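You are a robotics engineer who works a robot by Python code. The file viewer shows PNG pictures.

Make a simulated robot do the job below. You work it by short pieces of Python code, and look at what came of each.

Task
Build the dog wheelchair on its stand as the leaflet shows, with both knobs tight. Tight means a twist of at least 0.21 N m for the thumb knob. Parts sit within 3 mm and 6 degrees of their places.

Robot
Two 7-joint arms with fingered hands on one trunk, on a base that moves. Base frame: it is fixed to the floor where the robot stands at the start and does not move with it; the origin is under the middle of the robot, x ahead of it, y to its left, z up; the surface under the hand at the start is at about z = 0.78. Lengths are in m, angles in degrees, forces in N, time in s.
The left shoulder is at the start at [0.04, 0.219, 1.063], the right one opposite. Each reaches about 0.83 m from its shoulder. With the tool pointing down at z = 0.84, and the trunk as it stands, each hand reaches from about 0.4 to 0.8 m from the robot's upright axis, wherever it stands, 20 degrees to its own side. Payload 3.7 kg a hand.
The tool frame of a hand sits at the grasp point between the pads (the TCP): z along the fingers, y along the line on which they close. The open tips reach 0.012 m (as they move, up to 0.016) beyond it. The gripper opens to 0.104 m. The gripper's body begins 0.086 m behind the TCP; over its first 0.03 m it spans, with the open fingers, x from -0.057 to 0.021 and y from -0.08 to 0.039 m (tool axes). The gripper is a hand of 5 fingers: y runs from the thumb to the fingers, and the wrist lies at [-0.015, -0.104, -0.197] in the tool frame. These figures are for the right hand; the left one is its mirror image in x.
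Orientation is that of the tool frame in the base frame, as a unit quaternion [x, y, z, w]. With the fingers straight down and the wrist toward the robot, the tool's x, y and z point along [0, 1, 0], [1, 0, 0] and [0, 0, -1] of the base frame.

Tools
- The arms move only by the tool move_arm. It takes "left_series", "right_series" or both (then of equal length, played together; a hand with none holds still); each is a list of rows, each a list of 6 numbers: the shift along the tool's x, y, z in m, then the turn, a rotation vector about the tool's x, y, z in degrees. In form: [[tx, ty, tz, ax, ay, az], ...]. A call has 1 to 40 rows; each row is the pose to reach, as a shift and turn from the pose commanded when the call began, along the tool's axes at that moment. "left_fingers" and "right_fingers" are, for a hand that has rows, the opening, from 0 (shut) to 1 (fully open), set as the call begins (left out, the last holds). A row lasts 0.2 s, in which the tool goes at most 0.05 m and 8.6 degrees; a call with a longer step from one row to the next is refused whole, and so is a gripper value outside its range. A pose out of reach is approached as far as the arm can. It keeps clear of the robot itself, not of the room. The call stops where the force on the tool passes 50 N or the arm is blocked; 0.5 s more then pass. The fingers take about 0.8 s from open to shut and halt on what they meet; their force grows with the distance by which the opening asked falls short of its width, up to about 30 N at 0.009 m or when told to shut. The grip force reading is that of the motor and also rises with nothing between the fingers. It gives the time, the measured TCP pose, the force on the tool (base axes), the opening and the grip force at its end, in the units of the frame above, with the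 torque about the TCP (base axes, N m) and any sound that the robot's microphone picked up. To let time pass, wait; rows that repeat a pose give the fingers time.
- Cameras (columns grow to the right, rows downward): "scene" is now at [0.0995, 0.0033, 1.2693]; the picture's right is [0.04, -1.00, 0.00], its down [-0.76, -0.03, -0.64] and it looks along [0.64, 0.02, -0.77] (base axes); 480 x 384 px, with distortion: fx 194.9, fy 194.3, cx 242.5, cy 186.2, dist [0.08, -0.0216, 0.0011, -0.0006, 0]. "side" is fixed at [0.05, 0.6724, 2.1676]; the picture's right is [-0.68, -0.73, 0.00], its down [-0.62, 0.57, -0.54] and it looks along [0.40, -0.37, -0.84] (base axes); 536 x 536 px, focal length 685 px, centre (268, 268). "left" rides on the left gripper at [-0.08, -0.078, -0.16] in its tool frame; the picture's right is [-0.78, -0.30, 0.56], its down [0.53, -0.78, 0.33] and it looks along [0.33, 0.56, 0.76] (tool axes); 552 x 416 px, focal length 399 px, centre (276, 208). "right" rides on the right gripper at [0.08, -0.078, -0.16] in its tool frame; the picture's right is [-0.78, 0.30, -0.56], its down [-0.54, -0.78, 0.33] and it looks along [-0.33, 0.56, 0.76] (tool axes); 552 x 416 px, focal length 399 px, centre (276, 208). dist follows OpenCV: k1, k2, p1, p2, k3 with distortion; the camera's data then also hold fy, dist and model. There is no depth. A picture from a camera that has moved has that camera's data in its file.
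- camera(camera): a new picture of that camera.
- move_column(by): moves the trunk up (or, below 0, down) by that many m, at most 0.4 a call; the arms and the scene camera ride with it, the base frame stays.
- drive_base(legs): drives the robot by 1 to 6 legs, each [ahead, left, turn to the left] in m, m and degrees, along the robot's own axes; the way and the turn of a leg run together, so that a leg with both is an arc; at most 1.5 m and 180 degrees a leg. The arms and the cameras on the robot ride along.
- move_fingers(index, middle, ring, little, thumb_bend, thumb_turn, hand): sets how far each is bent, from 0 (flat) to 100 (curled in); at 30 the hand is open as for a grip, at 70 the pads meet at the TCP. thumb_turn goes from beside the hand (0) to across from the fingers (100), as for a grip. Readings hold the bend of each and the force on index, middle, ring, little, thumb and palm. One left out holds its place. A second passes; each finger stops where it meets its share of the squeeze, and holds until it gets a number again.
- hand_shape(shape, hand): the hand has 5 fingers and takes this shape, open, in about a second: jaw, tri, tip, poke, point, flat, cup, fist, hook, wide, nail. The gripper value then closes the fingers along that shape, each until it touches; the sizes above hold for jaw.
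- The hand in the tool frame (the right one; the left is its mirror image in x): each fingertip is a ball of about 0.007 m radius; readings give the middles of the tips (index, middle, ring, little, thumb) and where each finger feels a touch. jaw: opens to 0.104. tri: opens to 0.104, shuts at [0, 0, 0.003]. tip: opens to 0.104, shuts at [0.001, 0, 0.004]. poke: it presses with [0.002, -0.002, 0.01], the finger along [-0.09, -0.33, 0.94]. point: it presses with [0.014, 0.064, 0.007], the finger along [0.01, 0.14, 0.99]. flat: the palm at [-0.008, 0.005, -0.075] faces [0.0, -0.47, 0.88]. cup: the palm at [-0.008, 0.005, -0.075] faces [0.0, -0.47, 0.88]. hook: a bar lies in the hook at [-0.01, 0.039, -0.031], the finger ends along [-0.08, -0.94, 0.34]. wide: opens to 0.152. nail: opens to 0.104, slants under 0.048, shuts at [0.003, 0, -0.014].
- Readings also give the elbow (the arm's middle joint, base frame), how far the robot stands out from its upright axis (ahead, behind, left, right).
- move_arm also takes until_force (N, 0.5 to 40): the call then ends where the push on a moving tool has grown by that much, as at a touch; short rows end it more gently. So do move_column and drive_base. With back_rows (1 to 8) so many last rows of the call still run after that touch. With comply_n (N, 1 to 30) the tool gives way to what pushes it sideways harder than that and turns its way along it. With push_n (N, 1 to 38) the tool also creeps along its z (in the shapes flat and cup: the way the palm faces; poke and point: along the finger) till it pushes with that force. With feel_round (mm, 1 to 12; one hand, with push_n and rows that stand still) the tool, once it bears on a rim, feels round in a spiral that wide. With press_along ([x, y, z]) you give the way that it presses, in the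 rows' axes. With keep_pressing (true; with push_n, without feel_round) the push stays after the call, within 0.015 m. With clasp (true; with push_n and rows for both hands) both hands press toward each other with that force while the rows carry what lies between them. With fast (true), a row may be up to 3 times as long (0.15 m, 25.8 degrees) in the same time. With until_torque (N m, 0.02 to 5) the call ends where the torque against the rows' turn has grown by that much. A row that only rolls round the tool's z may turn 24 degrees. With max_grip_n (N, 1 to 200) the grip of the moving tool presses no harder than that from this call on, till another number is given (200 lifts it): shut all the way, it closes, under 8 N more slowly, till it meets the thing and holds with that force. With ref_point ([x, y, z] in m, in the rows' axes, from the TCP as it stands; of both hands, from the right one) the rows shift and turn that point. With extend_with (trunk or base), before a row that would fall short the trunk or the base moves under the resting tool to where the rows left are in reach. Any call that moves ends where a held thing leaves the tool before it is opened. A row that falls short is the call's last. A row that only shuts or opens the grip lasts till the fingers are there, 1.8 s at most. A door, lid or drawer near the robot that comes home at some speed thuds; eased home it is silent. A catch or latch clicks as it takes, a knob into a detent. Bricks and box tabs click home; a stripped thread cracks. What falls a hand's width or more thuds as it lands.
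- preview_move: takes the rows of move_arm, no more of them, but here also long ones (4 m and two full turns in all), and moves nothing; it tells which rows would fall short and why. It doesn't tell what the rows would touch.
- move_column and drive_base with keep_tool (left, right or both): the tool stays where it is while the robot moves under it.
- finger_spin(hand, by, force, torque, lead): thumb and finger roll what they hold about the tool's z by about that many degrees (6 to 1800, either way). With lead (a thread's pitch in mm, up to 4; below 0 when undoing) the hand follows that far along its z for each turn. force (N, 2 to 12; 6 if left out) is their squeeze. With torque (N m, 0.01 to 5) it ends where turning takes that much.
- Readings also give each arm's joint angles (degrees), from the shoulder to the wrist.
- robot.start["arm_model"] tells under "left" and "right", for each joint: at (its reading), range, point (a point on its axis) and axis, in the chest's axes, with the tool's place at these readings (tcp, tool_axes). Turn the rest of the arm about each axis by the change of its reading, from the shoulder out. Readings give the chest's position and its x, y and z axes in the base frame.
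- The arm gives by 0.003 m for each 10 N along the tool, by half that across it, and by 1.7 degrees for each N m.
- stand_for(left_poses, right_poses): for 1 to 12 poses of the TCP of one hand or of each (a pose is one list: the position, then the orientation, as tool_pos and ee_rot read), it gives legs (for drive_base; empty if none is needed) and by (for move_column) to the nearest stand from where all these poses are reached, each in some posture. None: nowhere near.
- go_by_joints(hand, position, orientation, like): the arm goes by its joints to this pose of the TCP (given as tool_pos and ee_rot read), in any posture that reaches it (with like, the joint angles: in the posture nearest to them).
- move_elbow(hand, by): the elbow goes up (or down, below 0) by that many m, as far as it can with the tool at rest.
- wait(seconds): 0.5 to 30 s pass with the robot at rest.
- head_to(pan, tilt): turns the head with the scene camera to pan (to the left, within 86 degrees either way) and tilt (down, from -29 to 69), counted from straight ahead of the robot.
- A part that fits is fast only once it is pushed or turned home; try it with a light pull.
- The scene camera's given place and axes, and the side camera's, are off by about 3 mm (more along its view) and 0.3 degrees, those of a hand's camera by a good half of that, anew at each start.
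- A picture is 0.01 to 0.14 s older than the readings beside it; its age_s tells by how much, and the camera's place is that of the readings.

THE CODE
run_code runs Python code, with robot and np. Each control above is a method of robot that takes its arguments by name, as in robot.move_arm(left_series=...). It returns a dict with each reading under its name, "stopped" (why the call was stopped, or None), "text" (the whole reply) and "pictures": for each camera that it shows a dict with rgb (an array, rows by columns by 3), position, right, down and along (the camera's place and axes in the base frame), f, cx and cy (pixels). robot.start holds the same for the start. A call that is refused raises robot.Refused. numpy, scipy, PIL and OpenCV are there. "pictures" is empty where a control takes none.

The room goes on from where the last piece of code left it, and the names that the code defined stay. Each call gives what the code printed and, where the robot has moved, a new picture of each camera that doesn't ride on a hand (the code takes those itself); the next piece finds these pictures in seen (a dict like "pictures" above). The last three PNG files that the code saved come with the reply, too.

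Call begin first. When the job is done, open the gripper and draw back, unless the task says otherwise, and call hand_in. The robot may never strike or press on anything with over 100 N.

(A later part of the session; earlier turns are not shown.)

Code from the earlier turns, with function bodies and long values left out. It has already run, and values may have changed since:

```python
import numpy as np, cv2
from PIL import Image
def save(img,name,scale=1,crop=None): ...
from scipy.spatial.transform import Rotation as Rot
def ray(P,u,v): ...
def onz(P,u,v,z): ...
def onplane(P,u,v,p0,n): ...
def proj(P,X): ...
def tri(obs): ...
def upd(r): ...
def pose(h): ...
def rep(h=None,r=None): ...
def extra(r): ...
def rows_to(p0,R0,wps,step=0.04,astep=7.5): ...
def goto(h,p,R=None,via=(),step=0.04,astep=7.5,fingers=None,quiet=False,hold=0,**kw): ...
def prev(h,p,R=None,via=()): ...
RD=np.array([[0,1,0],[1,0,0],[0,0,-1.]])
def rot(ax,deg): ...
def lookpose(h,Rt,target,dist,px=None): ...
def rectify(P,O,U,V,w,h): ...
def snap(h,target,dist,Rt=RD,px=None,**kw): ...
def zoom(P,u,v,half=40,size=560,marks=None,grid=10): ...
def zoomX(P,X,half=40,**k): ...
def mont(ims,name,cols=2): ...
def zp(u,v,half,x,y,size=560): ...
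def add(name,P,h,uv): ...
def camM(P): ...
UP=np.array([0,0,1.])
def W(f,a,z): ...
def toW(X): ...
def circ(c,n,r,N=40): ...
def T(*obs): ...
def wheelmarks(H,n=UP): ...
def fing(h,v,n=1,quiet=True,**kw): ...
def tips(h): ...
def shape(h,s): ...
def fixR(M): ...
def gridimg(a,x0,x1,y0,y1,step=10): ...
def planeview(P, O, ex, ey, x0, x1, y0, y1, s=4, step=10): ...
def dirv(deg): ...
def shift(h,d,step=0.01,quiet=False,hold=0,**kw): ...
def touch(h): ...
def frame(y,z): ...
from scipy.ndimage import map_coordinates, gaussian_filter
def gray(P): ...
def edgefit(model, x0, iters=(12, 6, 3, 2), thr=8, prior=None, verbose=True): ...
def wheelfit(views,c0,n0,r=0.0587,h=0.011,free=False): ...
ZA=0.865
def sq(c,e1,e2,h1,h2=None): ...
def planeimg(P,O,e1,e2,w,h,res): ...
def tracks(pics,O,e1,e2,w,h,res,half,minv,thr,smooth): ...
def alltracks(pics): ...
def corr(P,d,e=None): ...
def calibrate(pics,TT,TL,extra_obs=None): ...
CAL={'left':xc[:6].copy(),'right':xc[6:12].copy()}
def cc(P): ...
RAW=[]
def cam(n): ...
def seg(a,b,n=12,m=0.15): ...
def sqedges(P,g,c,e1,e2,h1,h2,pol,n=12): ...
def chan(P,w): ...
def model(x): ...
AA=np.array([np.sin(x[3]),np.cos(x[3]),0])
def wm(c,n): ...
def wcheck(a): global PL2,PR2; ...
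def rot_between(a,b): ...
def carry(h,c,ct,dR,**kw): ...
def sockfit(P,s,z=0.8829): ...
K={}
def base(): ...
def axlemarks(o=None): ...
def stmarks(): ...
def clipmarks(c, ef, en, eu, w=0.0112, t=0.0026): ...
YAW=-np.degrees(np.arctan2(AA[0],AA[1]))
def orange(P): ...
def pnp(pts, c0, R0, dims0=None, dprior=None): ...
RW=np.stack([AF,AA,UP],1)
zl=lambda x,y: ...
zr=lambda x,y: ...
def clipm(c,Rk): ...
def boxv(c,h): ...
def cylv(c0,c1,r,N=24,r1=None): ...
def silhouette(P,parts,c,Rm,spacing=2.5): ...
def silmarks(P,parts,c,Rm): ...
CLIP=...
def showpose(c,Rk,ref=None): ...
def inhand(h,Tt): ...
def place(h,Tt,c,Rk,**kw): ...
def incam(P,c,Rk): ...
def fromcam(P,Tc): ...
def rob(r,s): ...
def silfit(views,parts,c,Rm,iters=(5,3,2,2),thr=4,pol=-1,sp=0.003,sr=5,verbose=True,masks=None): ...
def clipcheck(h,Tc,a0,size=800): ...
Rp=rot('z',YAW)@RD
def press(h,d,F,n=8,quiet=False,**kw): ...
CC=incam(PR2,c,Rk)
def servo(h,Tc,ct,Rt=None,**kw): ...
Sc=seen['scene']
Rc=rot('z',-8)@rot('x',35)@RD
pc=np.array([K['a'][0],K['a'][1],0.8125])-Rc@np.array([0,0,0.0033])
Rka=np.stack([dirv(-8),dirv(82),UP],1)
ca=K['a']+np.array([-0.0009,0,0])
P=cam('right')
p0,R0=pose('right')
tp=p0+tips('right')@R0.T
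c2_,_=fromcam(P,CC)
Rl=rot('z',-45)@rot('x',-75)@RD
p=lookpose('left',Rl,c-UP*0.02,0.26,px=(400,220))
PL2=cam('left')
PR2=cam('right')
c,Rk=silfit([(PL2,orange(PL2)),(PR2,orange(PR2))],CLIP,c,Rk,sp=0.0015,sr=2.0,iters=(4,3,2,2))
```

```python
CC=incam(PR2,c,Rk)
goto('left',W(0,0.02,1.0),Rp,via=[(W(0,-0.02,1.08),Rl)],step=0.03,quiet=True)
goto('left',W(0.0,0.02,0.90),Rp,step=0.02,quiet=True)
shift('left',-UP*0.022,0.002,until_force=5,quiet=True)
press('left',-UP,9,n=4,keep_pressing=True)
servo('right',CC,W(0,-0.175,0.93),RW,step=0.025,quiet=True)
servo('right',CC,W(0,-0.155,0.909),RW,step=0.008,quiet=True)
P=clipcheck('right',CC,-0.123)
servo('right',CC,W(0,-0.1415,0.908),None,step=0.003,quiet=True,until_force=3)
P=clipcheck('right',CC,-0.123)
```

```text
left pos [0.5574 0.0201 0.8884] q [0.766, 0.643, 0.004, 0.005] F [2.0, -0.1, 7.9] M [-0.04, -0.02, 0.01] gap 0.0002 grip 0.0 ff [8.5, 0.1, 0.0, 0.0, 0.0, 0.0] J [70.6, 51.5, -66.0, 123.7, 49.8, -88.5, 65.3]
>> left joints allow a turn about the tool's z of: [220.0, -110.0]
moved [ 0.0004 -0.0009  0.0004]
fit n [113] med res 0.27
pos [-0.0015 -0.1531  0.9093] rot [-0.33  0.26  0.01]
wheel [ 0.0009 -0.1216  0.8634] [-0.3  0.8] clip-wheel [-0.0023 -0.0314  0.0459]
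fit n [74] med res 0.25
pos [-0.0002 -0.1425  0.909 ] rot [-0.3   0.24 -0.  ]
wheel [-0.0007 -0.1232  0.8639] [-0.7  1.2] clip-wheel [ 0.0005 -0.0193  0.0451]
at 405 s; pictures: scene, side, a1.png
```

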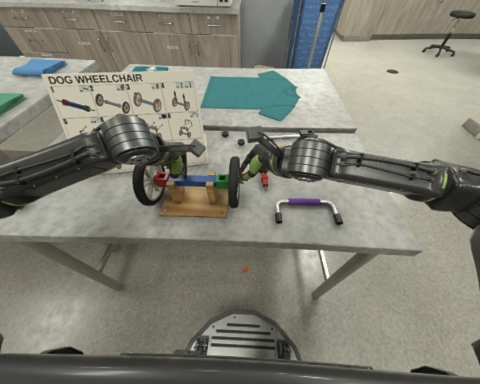

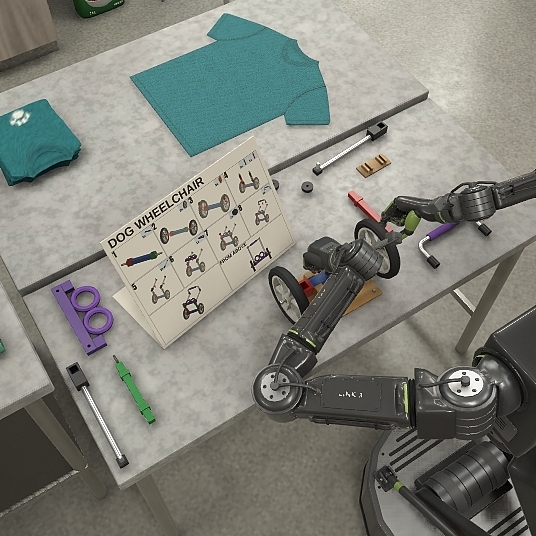

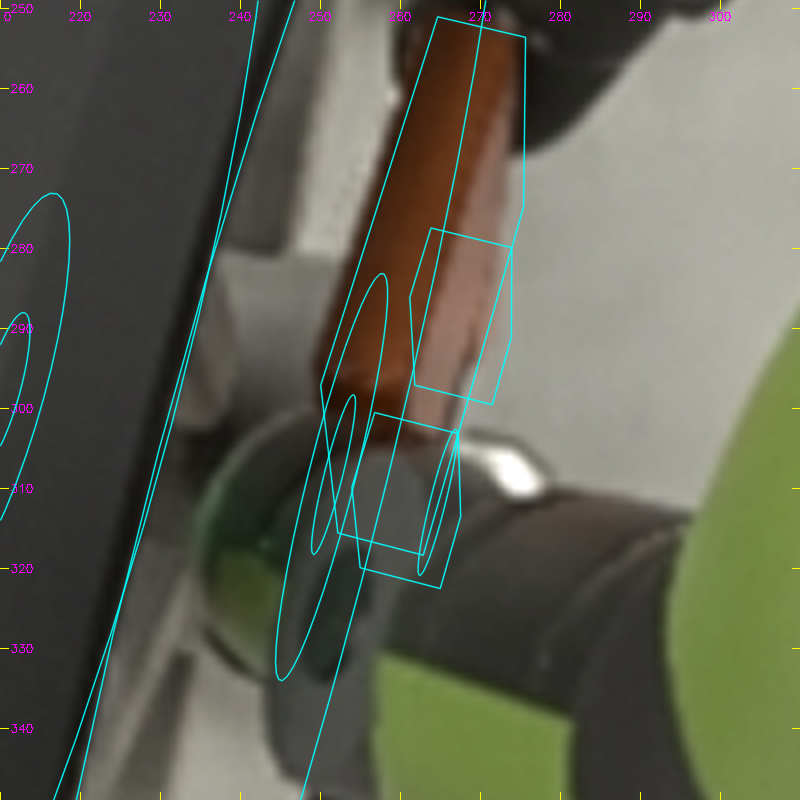

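```python
shift('right',AA*0.0011-UP*0.002,0.002,quiet=True)
shift('right',-UP*0.017,0.001,until_force=3)
P=clipcheck('right',CC,-0.123)
```

```text
right pos [ 0.5291 -0.1404  0.8816] q [0.745, 0.596, 0.235, -0.187] F [-0.8, -0.1, 0.6] M [0.02, 0.0, 0.03] gap 0.0195 grip 14.9 ff [13.1, 0.1, 0.0, 0.0, 13.9, 0.1] J [75.2, 35.8, -82.6, 118.9, 40.1, -62.6, 104.8]
>> right joints allow a turn about the tool's z of: [100.0, -360.0]
fit n [79] med res 0.3
pos [ 0.0023 -0.1407  0.8895] rot [-0.33  0.21  0.03]
wheel [ 0.0027 -0.1229  0.8624] [-0.6  1. ] clip-wheel [-0.0005 -0.0178  0.0271]
at 410 s; pictures: scene, side, a1.png
```

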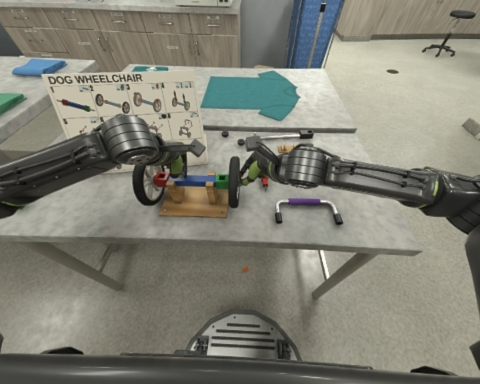

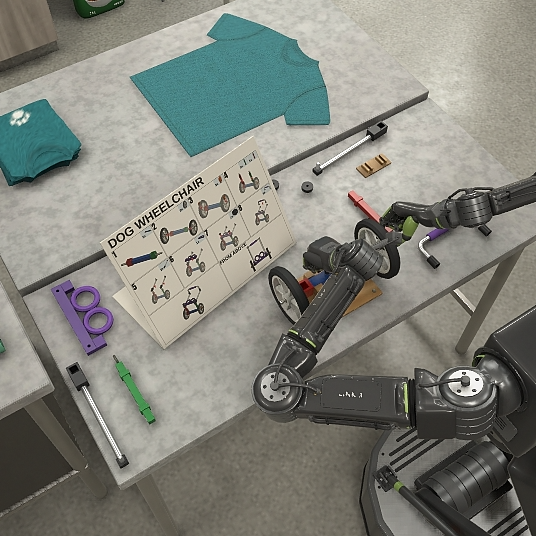

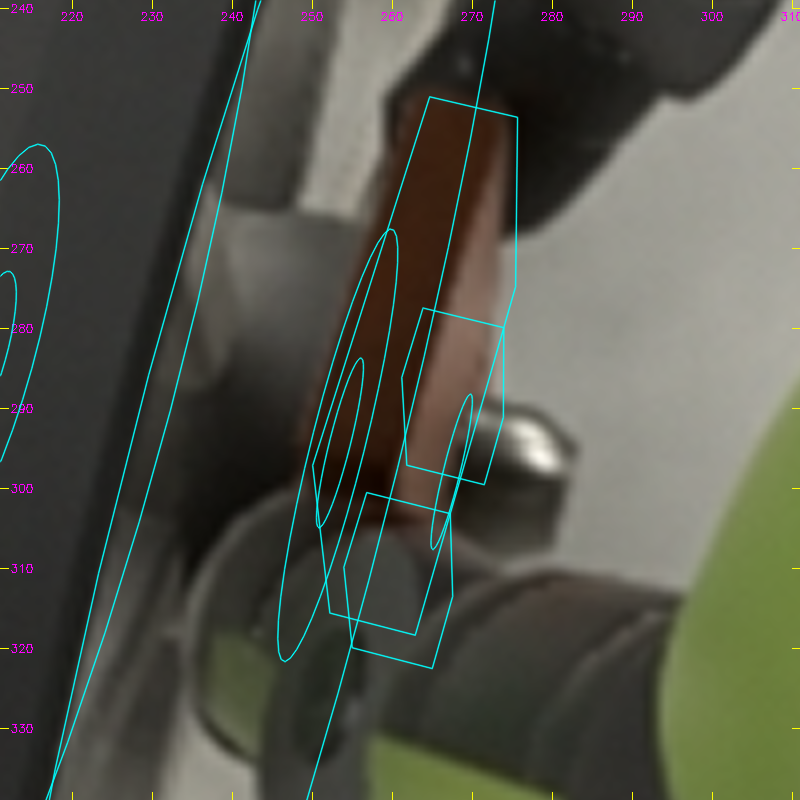

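```python
r=shift('right',-UP*0.010,0.001,until_force=8)
def heard(r): return [l for l in r['text'].split('\n') if l.startswith('heard')]
print(heard(r))
if any('snap' in l for l in heard(r)):
    r=fing('right',0.36,n=2,quiet=False)
    if not heard(r):
        shift('right',-AA*0.035+UP*0.012,0.005,until_force=3)
        shift('left',UP*0.12,0.015)
        P=cam('right'); save(zoomX(P,W(0,-0.14,0.878),50,size=800),'a1.png')
        cw,n=wheelfit([P],W(0,-0.123,ZA),AA,r=0.0591,h=0.0098); print(toW(cw))
        c,Rk=silfit([(P,orange(P))],CLIP[:1],cw-AA*0.017+UP*0.027,RW,sp=0.0015,sr=3); showpose(c,Rk)
```

```text
right pos [ 0.53   -0.1406  0.8802] q [0.743, 0.597, 0.238, -0.186] F [-0.8, 0.5, 2.6] M [0.02, -0.04, -0.02] gap 0.0204 grip 14.7 ff [14.0, 0.1, 0.0, 0.0, 14.1, 0.0] J [76.0, 36.2, -83.4, 119.3, 39.7, -61.9, 105.5]
STOPPED stopped in row 8 (right hand): the force on the tool changed by as much as was asked; the commanded pose now lies on the row's line, as far along as the tool got
>> right joints allow a turn about the tool's z of: [100.0, -360.0] | stopped in row 8 (right hand): the force on the tool changed by as much as was asked; the commanded pose now lies on the row's line, as far along as the tool got
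[]
at 412 s; pictures: scene, side
```

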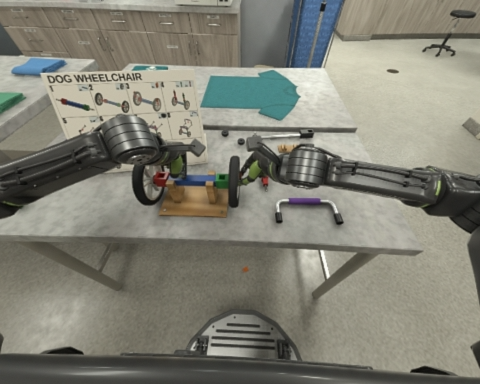

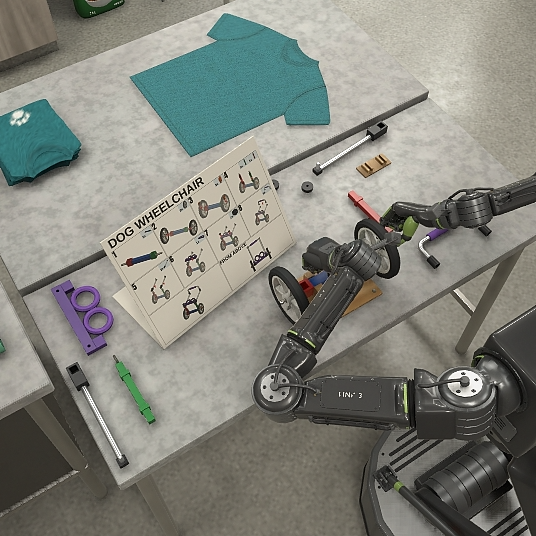

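```python
press('left',-UP,13,n=3,keep_pressing=True)
r=shift('right',-UP*0.010,0.0007,until_force=9)
print(heard(r))
P=clipcheck('right',CC,-0.123)
```

```text
left pos [0.5582 0.021  0.8834] q [0.766, 0.643, 0.002, 0.004] F [2.0, 0.3, 11.9] M [-0.1, 0.12, 0.02] gap 0.0002 grip 0.0 ff [12.8, 0.0, 0.0, 0.0, 0.0, 0.0] J [70.0, 51.3, -66.0, 123.4, 49.4, -88.3, 65.2]
>> left joints allow a turn about the tool's z of: [220.0, -110.0]
moved [-0.0001 -0.0001  0.    ]
right pos [ 0.5301 -0.1404  0.8802] q [0.743, 0.596, 0.236, -0.191] F [0.2, 0.2, 4.3] M [0.03, -0.02, 0.0] gap 0.0197 grip 15.2 ff [14.4, 0.0, 0.0, 0.0, 15.1, 0.1] J [75.8, 36.1, -83.1, 118.9, 40.5, -61.8, 105.0]
STOPPED stopped in row 13 (right hand): the force on the tool changed by as much as was asked; the commanded pose now lies on the row's line, as far along as the tool got
>> right joints allow a turn about the tool's z of: [100.0, -360.0] | stopped in row 13 (right hand): the force on the tool changed by as much as was asked; the commanded pose now lies on the row's line, as far along as the tool got
[]
fit n [83] med res 0.3
pos [ 0.0011 -0.1409  0.8892] rot [-0.09  0.18  0.16]
wheel [ 0.0006 -0.123   0.8638] [-0.7  0.9] clip-wheel [ 0.0005 -0.0179  0.0254]
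at 417 s; pictures: scene, side, a1.png
```

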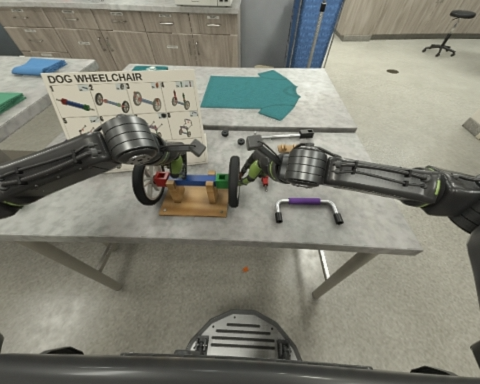

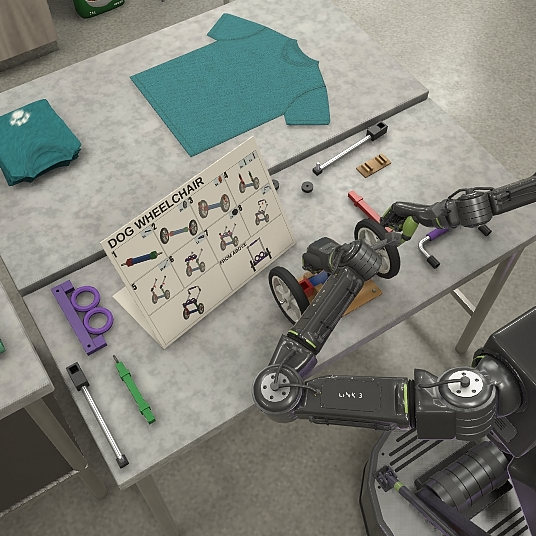

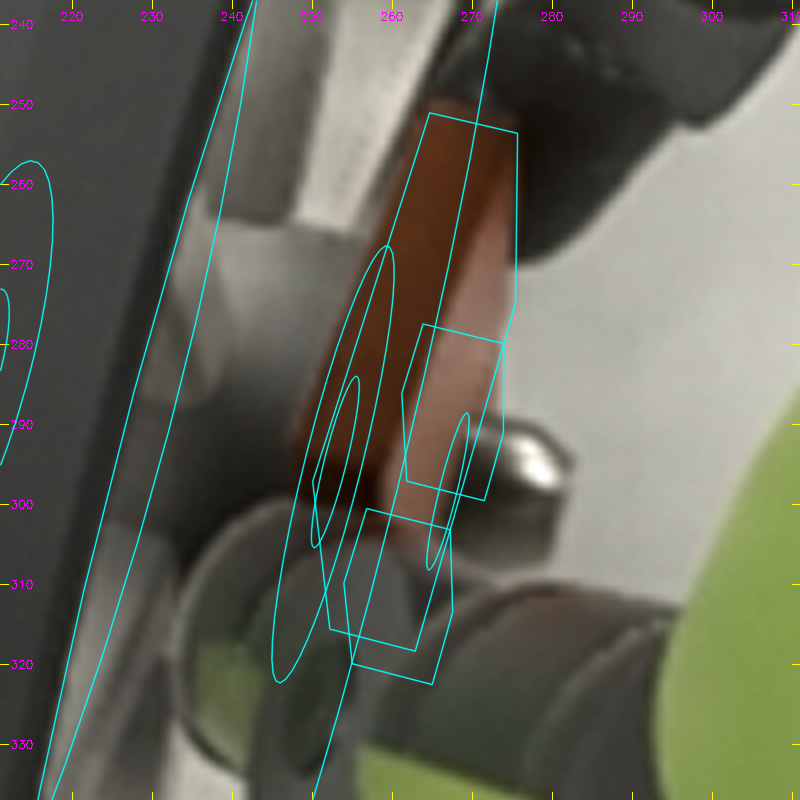

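```python
r=shift('right',UP*0.004,0.001,until_force=9)
c,Rk=fromcam(cam('right'),CC)
carry('right',c,c-AA*0.0003,rot('z',3),step=0.002,astep=1.5)
P=clipcheck('right',CC,-0.123); Image.open('a1.png').save('a2.png')
r=shift('right',-UP*0.012,0.0007,until_force=9)
P=clipcheck('right',CC,-0.123)
```

```text
right pos [ 0.5295 -0.1391  0.8821] q [0.744, 0.596, 0.235, -0.189] F [-0.7, -0.1, 0.3] M [0.01, 0.01, -0.03] gap 0.0191 grip 14.9 ff [14.2, 0.0, 0.0, 0.1, 14.4, 0.0] J [76.0, 36.0, -82.9, 119.0, 40.9, -62.3, 105.0]
>> right joints allow a turn about the tool's z of: [100.0, -360.0]
right pos [ 0.5293 -0.1395  0.882 ] q [0.73, 0.613, 0.231, -0.196] F [-0.3, -0.1, 0.4] M [0.0, -0.03, -0.01] gap 0.0192 grip 15.1 ff [14.2, 0.0, 0.0, 0.0, 14.4, 0.0] J [76.3, 36.8, -83.0, 118.1, 43.3, -59.3, 101.3]
>> right joints allow a turn about the tool's z of: [110.0, -50.0]
fit n [85] med res 0.32
pos [ 0.0014 -0.1418  0.8906] rot [-0.14  0.43  2.82]
wheel [ 0.0017 -0.1237  0.8638] [-0.6  1. ] clip-wheel [-0.0002 -0.0182  0.0268]
right pos [ 0.5295 -0.1401  0.8804] q [0.728, 0.614, 0.234, -0.195] F [-1.6, -0.6, 3.7] M [0.0, 0.02, -0.03] gap 0.0196 grip 15.3 ff [14.0, 0.0, 0.1, 0.0, 14.4, 0.0] J [75.6, 36.9, -82.8, 118.3, 42.3, -59.0, 101.5]
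STOPPED stopped in row 14 (right hand): the force on the tool changed by as much as was asked; the commanded pose now lies on the row's line, as far along as the tool got
>> right joints allow a turn about the tool's z of: [110.0, -50.0] | stopped in row 14 (right hand): the force on the tool changed by as much as was asked; the commanded pose now lies on the row's line, as far along as the tool got
fit n [84] med res 0.3
pos [-0.0005 -0.1418  0.8894] rot [0.26 0.24 2.84]
wheel [-0.0005 -0.1237  0.8655] [-0.7  1.1] clip-wheel [ 0.     -0.018   0.0239]
at 422 s; pictures: scene, side, a2.png, a1.png
```

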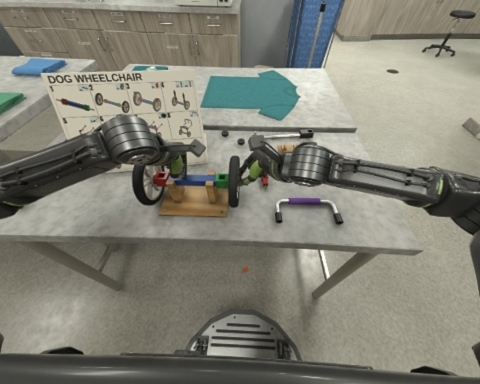

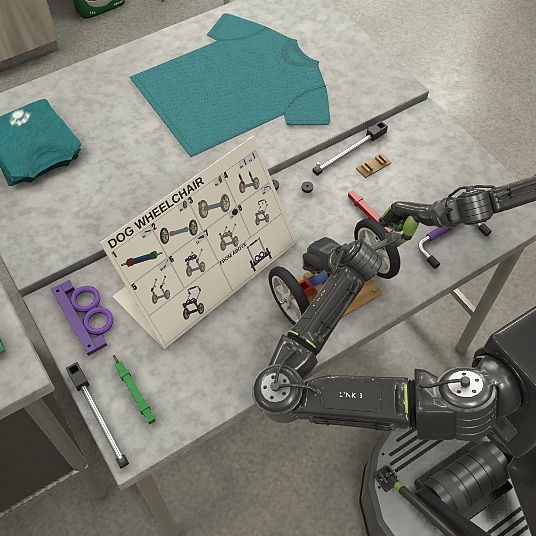

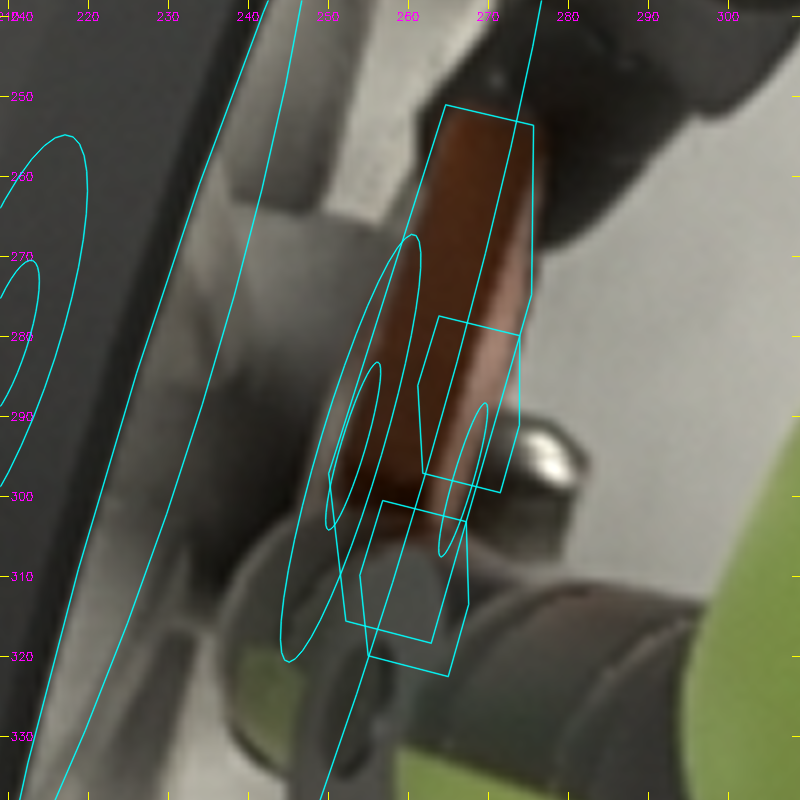

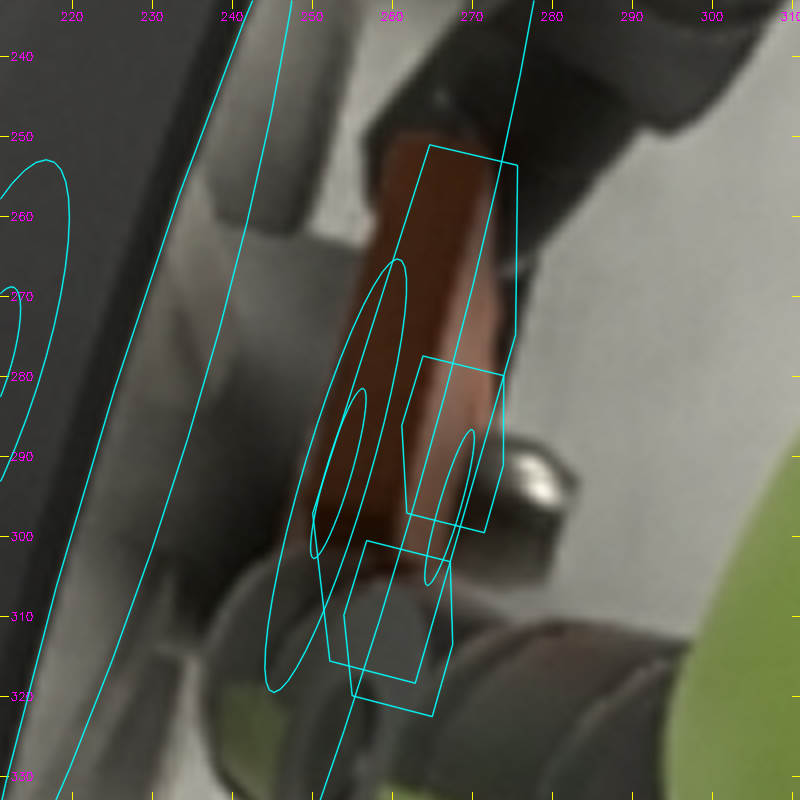

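```python
def pressmove(h,d,F,move,n=8,dR=None,**kw):
    p0,R0=pose(h); rv=np.zeros(3) if dR is None else np.degrees(Rot.from_matrix(R0.T@dR@R0).as_rotvec())
    rows=[[float(x) for x in np.r_[R0.T@np.array(move)*s,rv*s]] for s in np.r_[0,0,0,np.linspace(0,1,n),1,1]]
    r=upd(robot.move_arm(**{h+'_series':rows},push_n=F,press_along=[float(x) for x in R0.T@np.array(d)],**kw))
    rep(h); extra(r); print('moved',(pose(h)[0]-p0)@RW); return r
def cam(n):
    r=robot.camera(camera=n); P=r['pictures'][n]
    if 'heard' in r['text']: print('CAM',heard(r))
    if n in CAL: RAW.append((P,n)); return corr(P,CAL[n])
    return P
r=pressmove('right',-UP,10,-AA*0.002,dR=rot('z',-1.5))
P=clipcheck('right',CC,-0.123); rep('left')
```

```text
right pos [ 0.5294 -0.1417  0.8773] q [0.736, 0.606, 0.234, -0.192] F [0.4, 0.3, 10.1] M [0.02, 0.01, -0.02] gap 0.0197 grip 15.3 ff [15.4, 0.0, 0.1, 0.0, 14.9, 0.1] J [75.1, 36.8, -82.6, 118.6, 41.2, -60.3, 102.7]
>> right joints allow a turn about the tool's z of: [100.0, -360.0]
moved [ 0.0002 -0.0016 -0.0031]
fit n [84] med res 0.26
pos [ 0.0009 -0.1423  0.8873] rot [0.06 0.12 1.65]
wheel [ 0.     -0.123   0.8662] [-0.8  1.3] clip-wheel [ 0.0009 -0.0193  0.0211]
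left pos [0.5562 0.0206 0.8836] q [0.766, 0.643, 0.002, 0.004] F [1.8, 0.2, 12.0] M [-0.06, 0.09, 0.01] gap 0.0002 grip 0.1 ff [11.6, 0.0, 0.0, 0.0, 0.0, 0.0] J [70.0, 51.3, -66.1, 123.4, 49.3, -88.3, 65.3]
at 425 s; pictures: scene, side, a1.png
```

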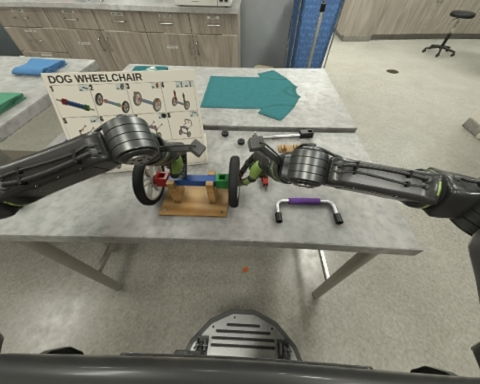

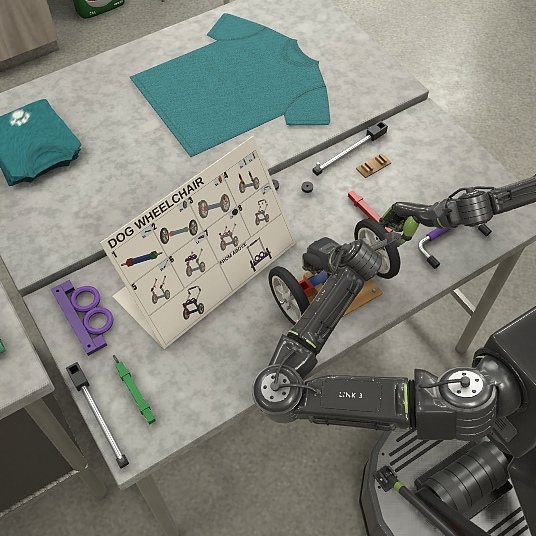

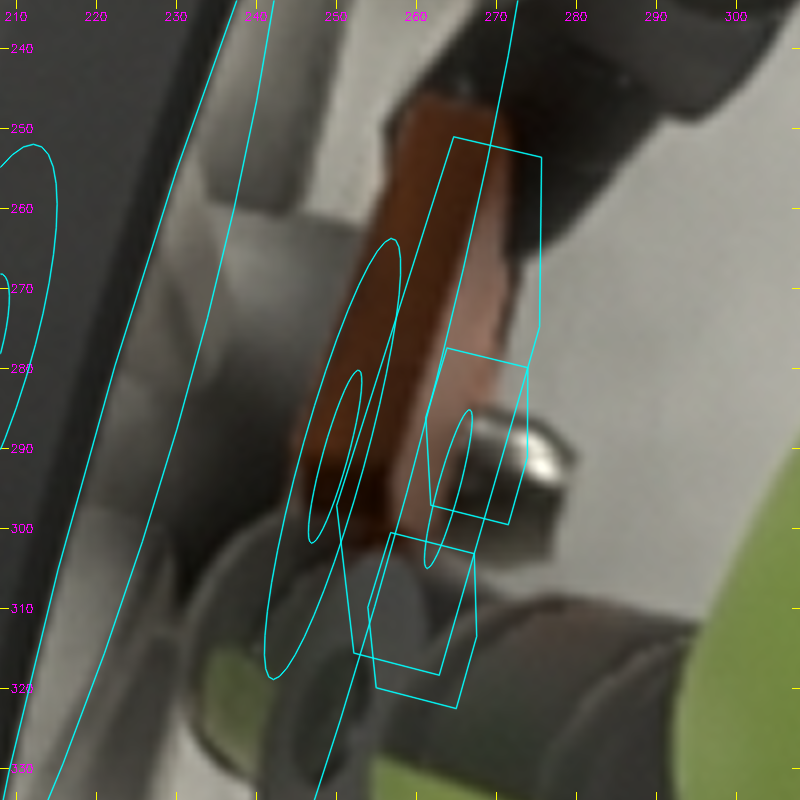

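```python
touch('right')
p0,R0=pose('right'); tp=p0+tips('right')@R0.T; print([toW(tp[i]) for i in (0,4)])
r=shift('right',UP*0.008,0.001)
P=clipcheck('right',CC,-0.123)
touch('right')
```

```text
['right_touch: [[0.0034, 0.0124, 0.0038], -, -, -, [0.003, -0.0118, 0.0029]]'] [[2.7, 15.7, 4.1], [-8.3, -1.8, -58.9], [-25.3, -4.3, -65.1], [-37.0, -7.3, -69.7], [2.5, -17.1, 3.3]]
[array([ 0.0176, -0.1394,  0.8755]), array([-0.0152, -0.1395,  0.876 ])]
right pos [ 0.5278 -0.1433  0.8804] q [0.737, 0.605, 0.23, -0.193] F [1.0, 1.1, 0.2] M [0.02, 0.03, 0.01] gap 0.0189 grip 15.1 ff [13.7, 0.0, 0.0, 0.1, 13.6, 0.0] J [75.6, 36.8, -82.4, 118.7, 42.3, -61.1, 102.3]
>> right joints allow a turn about the tool's z of: [100.0, -50.0]
fit n [86] med res 0.29
pos [ 0.0011 -0.1436  0.8893] rot [-0.38  0.6   1.53]
wheel [ 0.     -0.1232  0.8661] [-0.7  1.2] clip-wheel [ 0.0011 -0.0204  0.0232]
['right_touch: [[0.0028, 0.0122, 0.0036], -, -, -, [0.002, -0.0121, 0.0029]]'] [[3.4, 15.6, 3.9], [-8.3, -1.8, -58.9], [-25.3, -4.3, -65.1], [-37.0, -7.3, -69.7], [2.2, -16.5, 3.1]]
at 427 s; pictures: scene, side, a1.png
```

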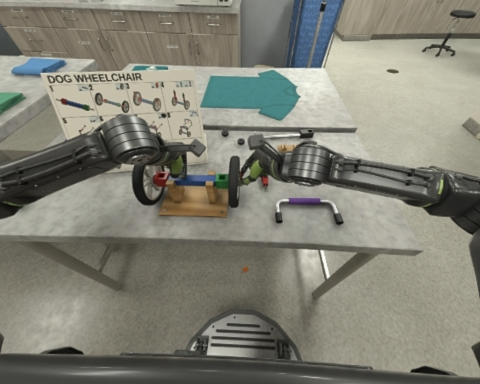

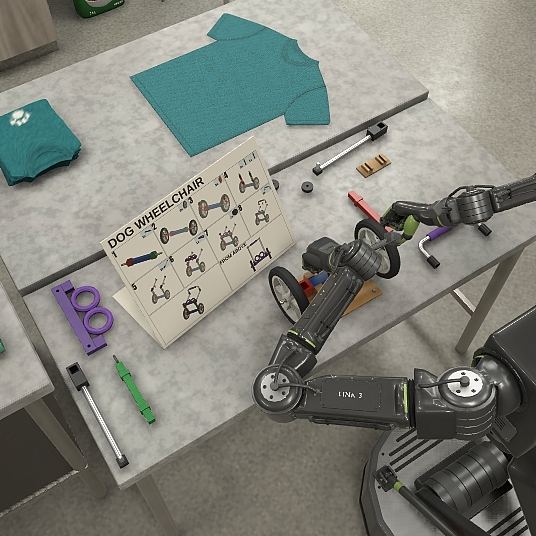

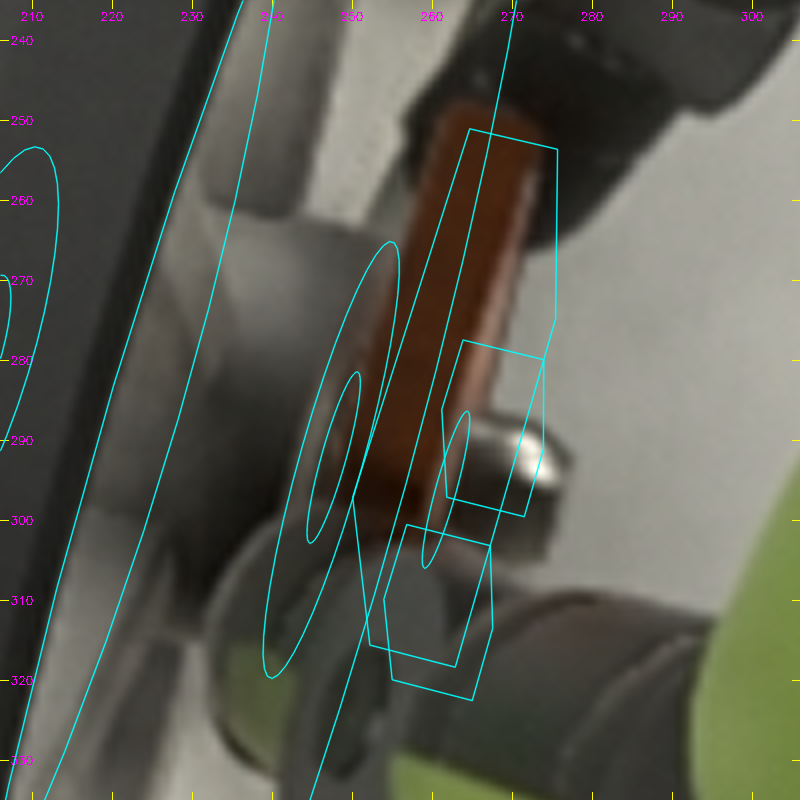

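```python
shift('right',AA*0.002+UP*0.002,0.001,quiet=True)
shift('right',UP*0.022,0.002,until_force=4)
shift('right',-AA*0.035+UP*0.01,0.006,quiet=True)
shift('left',UP*0.12,0.015,quiet=True)
goto('right',W(0,-0.22,1.08),rot('z',YAW-1)@rot('x',35)@RD,step=0.03,quiet=True)
c,Rk=fromcam(cam('right'),CC)
p=lookpose('left',Rl,c-UP*0.02,0.26,px=(400,220))
goto('left',p,Rl,via=[(W(0,-0.02,1.08),Rl)],step=0.025,quiet=True)
PL2=cam('left'); PR2=cam('right')
c,Rk=fromcam(PR2,CC); showpose(c,Rk)
c,Rk=silfit([(PL2,orange(PL2)),(PR2,orange(PR2))],CLIP,c+UP*0.003,Rk,sp=0.003,sr=5.0,iters=(7,4,3,2,2)); showpose(c,Rk)
mont([zoomX(PL2,c-UP*0.018,45,marks=silmarks(PL2,CLIP,c,Rk)),zoom(PR2,268,280,45,marks=silmarks(PR2,CLIP,c,Rk))],'a1.png')
```

```text
right pos [ 0.529  -0.14    0.9039] q [0.737, 0.605, 0.23, -0.193] F [-0.7, -0.3, -0.5] M [0.0, 0.0, -0.01] gap 0.0189 grip 15.0 ff [13.7, 0.0, 0.0, 0.0, 13.8, 0.0] J [78.0, 36.1, -80.5, 119.0, 45.8, -63.3, 101.7]
>> right joints allow a turn about the tool's z of: [100.0, -50.0]
pos [-0.0015 -0.2195  1.0863] rot [-0.38  0.14  1.57]
sil n [75, 43] med 0.25
pos [-0.0019 -0.219   1.0895] rot [ 6.02 -3.36  3.57]
at 441 s; pictures: scene, side, a1.png
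```

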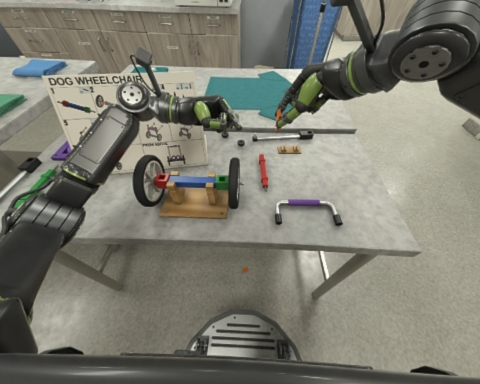

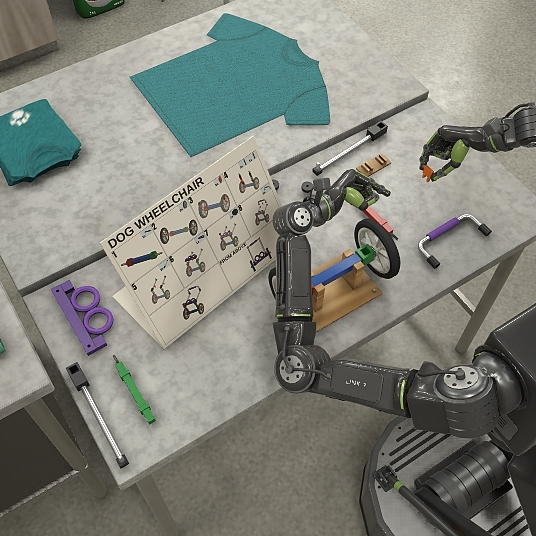

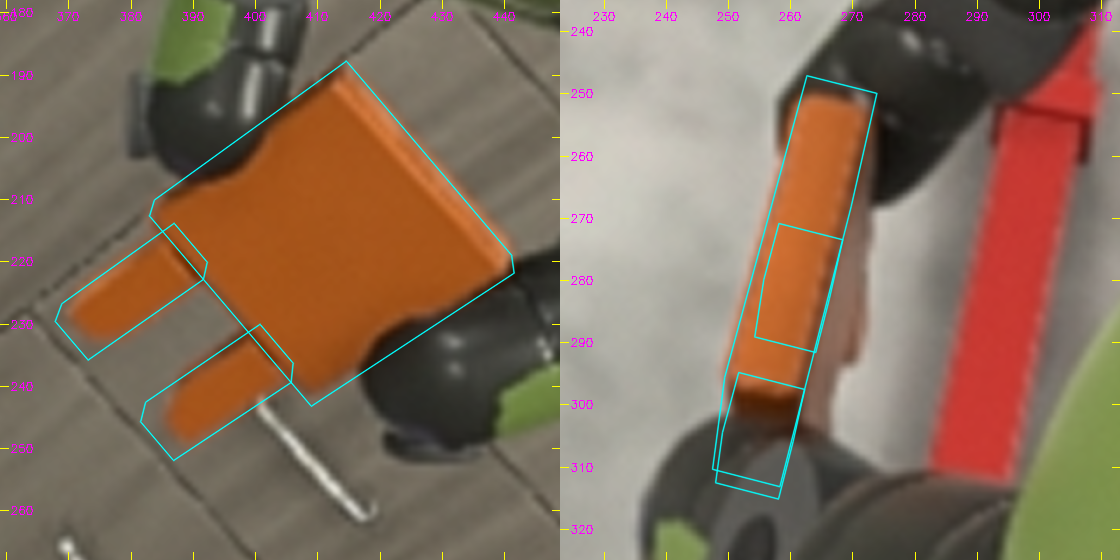

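```python
def orange2(P,top=0.07):
    a=P['rgb'].astype(float); return gaussian_filter(np.clip((a[...,0]-a[...,1])/(a.sum(2)+30),0.0,top)/top*60,0.5)
c,Rk=fromcam(PR2,CC)
CLIP=[boxv((0,0,-0.01125),(0.0118,0.0026,0.01125)),boxv((0.0064,0,-0.0285),(0.0026,0.0025,0.0072)),boxv((-0.0064,0,-0.0285),(0.0026,0.0025,0.0072))]
c,Rk=silfit([(PL2,orange(PL2)),(PR2,orange2(PR2))],CLIP,c+UP*0.002,rot(AA,-3)@Rk,sp=0.003,sr=3.0,iters=(4,3,2,2)); showpose(c,Rk)
mont([zoomX(PL2,c-UP*0.018,45,marks=silmarks(PL2,CLIP,c,Rk)),zoom(PR2,268,280,45,marks=silmarks(PR2,CLIP,c,Rk))],'a2.png')
CC=incam(PR2,c,Rk)
goto('left',W(0,0.06,1.06),Rp,via=[(W(0,-0.02,1.08),Rl)],step=0.03,quiet=True)
servo('right',CC,ca+UP*0.09,Rka,step=0.03,quiet=True)
servo('right',CC,ca+UP*0.016,Rka,step=0.012,quiet=True)
P=cam('right'); c,Rk=fromcam(P,CC); print((c-ca)@Rka)
save(zoomX(P,ca-UP*0.02,50,size=800,marks=silmarks(P,CLIP,c,Rk)+[sq(ca-UP*0.027,Rka[:,0],Rka[:,1],0.014,0.003)]),'a1.png')
```

```text
sil n [71, 36] med 0.22
pos [-0.0016 -0.2182  1.0893] rot [-2.1  -1.72  3.5 ]
[-0.0002 -0.0016  0.0164]
at 450 s; pictures: scene, side, a2.png, a1.png
```

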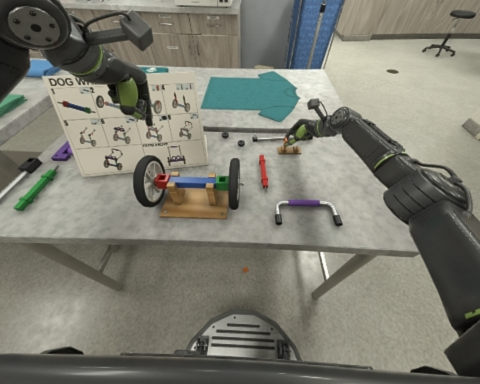

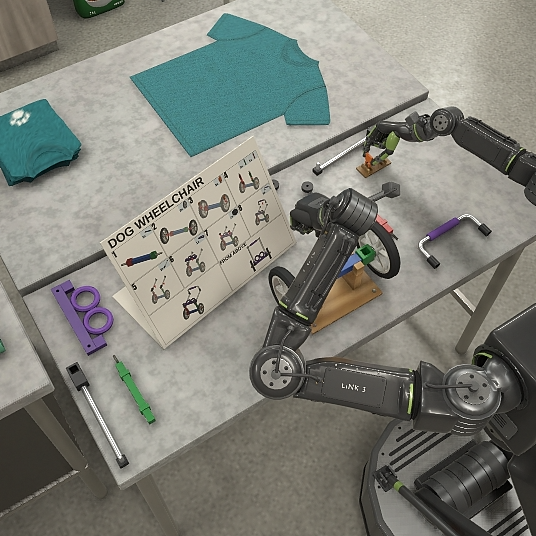

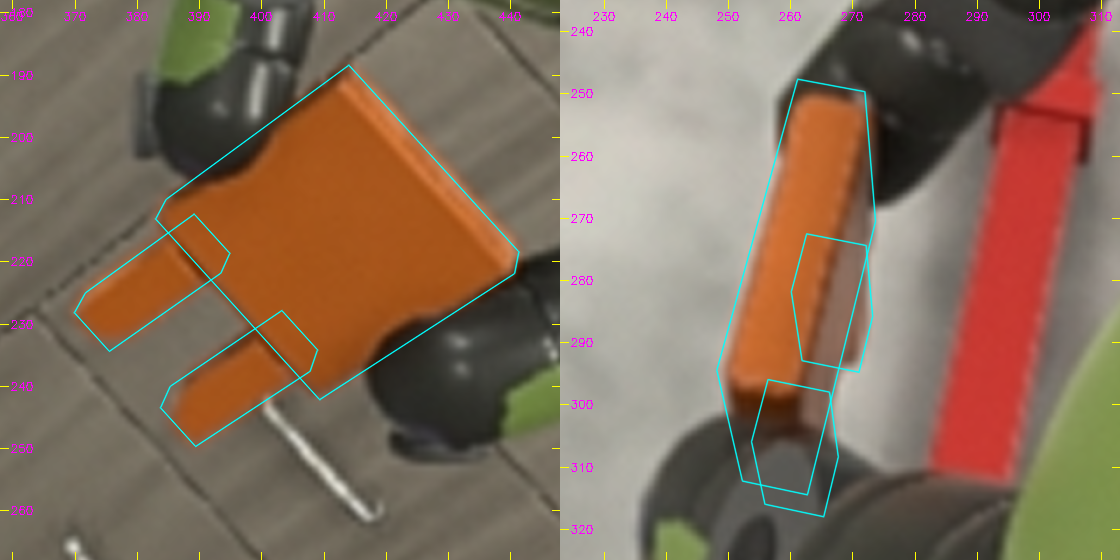

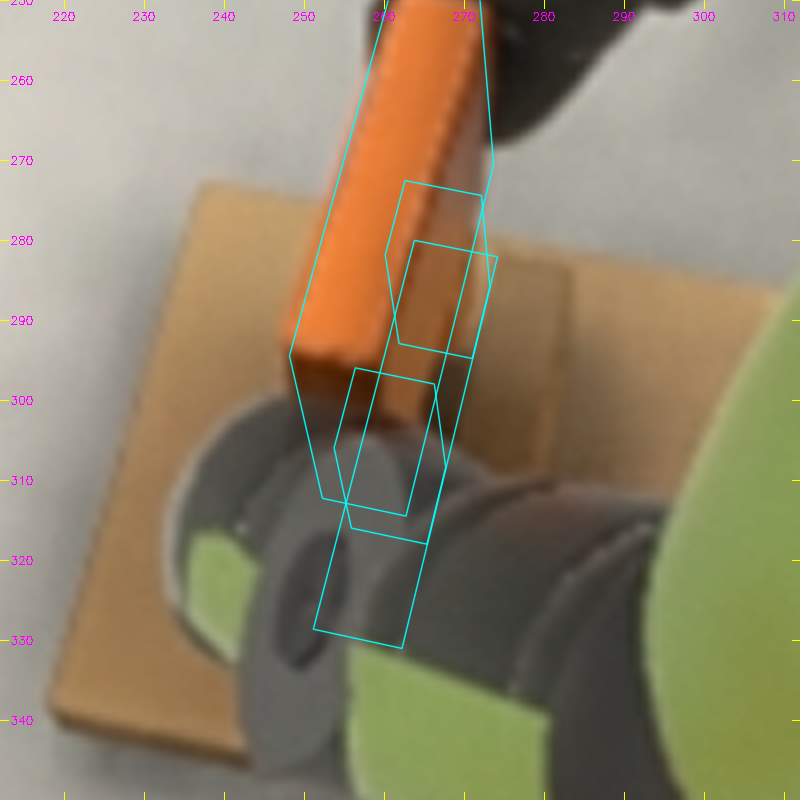

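```python
shift('right',Rka[:,1]*0.0012-UP*0.002,0.002,quiet=True)
shift('right',-UP*0.018,0.001,until_force=2.5)
P=cam('right'); c,Rk=fromcam(P,CC); print((c-ca)@Rka)
save(zoomX(P,ca-UP*0.015,50,size=800,marks=silmarks(P,CLIP,c,Rk)),'a1.png')
```

```text
right pos [ 0.7523 -0.3424  0.8215] q [0.742, 0.59, 0.238, -0.213] F [-0.5, -0.7, 1.9] M [0.0, -0.02, -0.01] gap 0.019 grip 14.7 ff [13.8, 0.0, 0.1, 0.1, 13.6, 0.0] J [71.1, 20.3, -62.7, 35.6, 91.2, -44.4, 15.0]
STOPPED stopped in row 7 (right hand): the force on the tool changed by as much as was asked; the commanded pose now lies on the row's line, as far along as the tool got
>> right joints allow a turn about the tool's z of: [40.0, -10.0] | stopped in row 7 (right hand): the force on the tool changed by as much as was asked; the commanded pose now lies on the row's line, as far along as the tool got
[-0.0004 -0.0002  0.0117]
at 453 s; pictures: scene, side, a1.png
```

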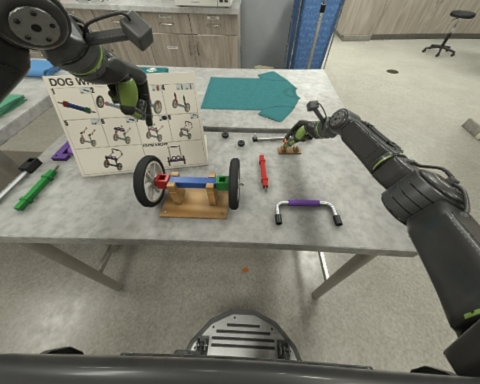

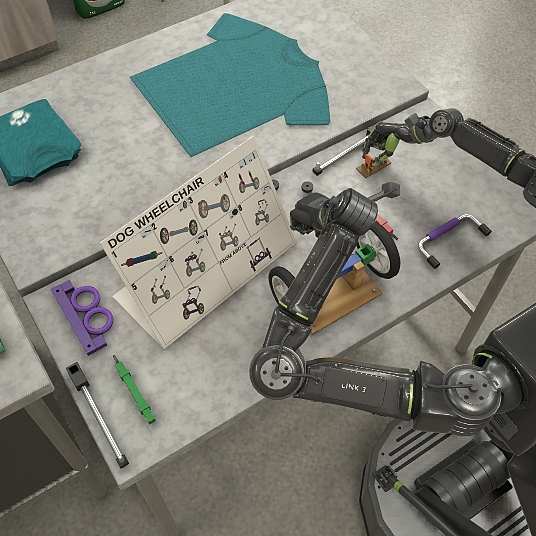

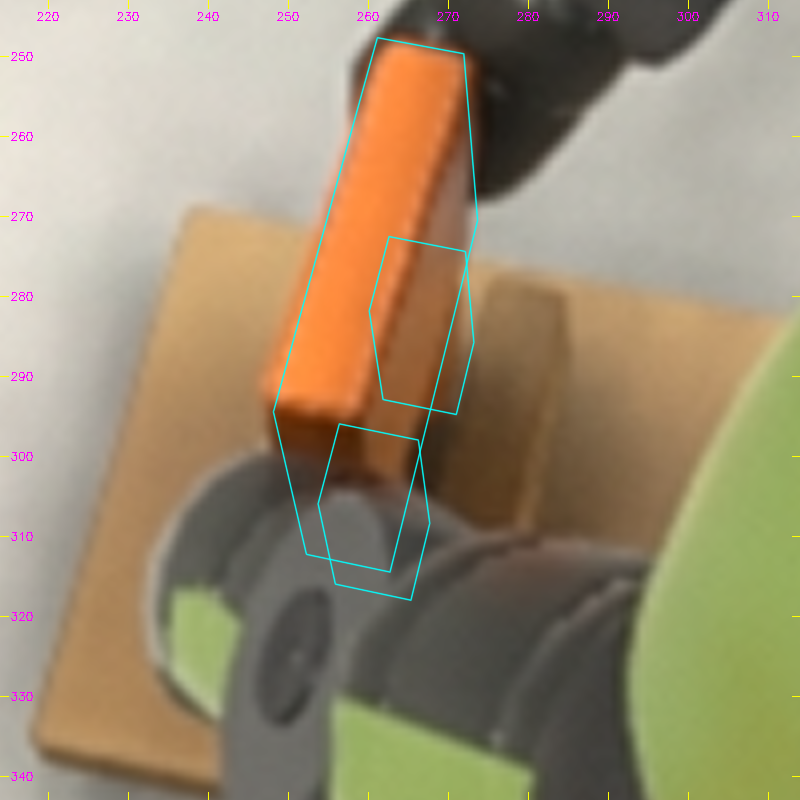

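```python
shift('right',UP*0.002,0.002,quiet=True)
shift('right',-Rka[:,1]*0.0015,0.002,quiet=True)
shift('right',-UP*0.017,0.001,until_force=2.5)
P=cam('right'); c,Rk=fromcam(P,CC); print((c-ca)@Rka)
save(zoomX(P,ca-UP*0.015,50,size=800,marks=silmarks(P,CLIP,c,Rk)),'a1.png')
```

```text
right pos [ 0.7522 -0.3432  0.8129] q [0.741, 0.59, 0.239, -0.212] F [-0.2, 0.5, 1.6] M [0.03, -0.03, 0.01] gap 0.0191 grip 14.8 ff [13.8, 0.0, 0.1, 0.0, 13.8, 0.0] J [70.3, 19.5, -61.9, 34.0, 91.4, -43.8, 13.1]
STOPPED stopped in row 15 (right hand): the force on the tool changed by as much as was asked; the commanded pose now lies on the row's line, as far along as the tool got
>> right joints allow a turn about the tool's z of: [40.0, -10.0] | stopped in row 15 (right hand): the force on the tool changed by as much as was asked; the commanded pose now lies on the row's line, as far along as the tool got
[-0.0019 -0.0008  0.002 ]
at 457 s; pictures: scene, side, a1.png
```

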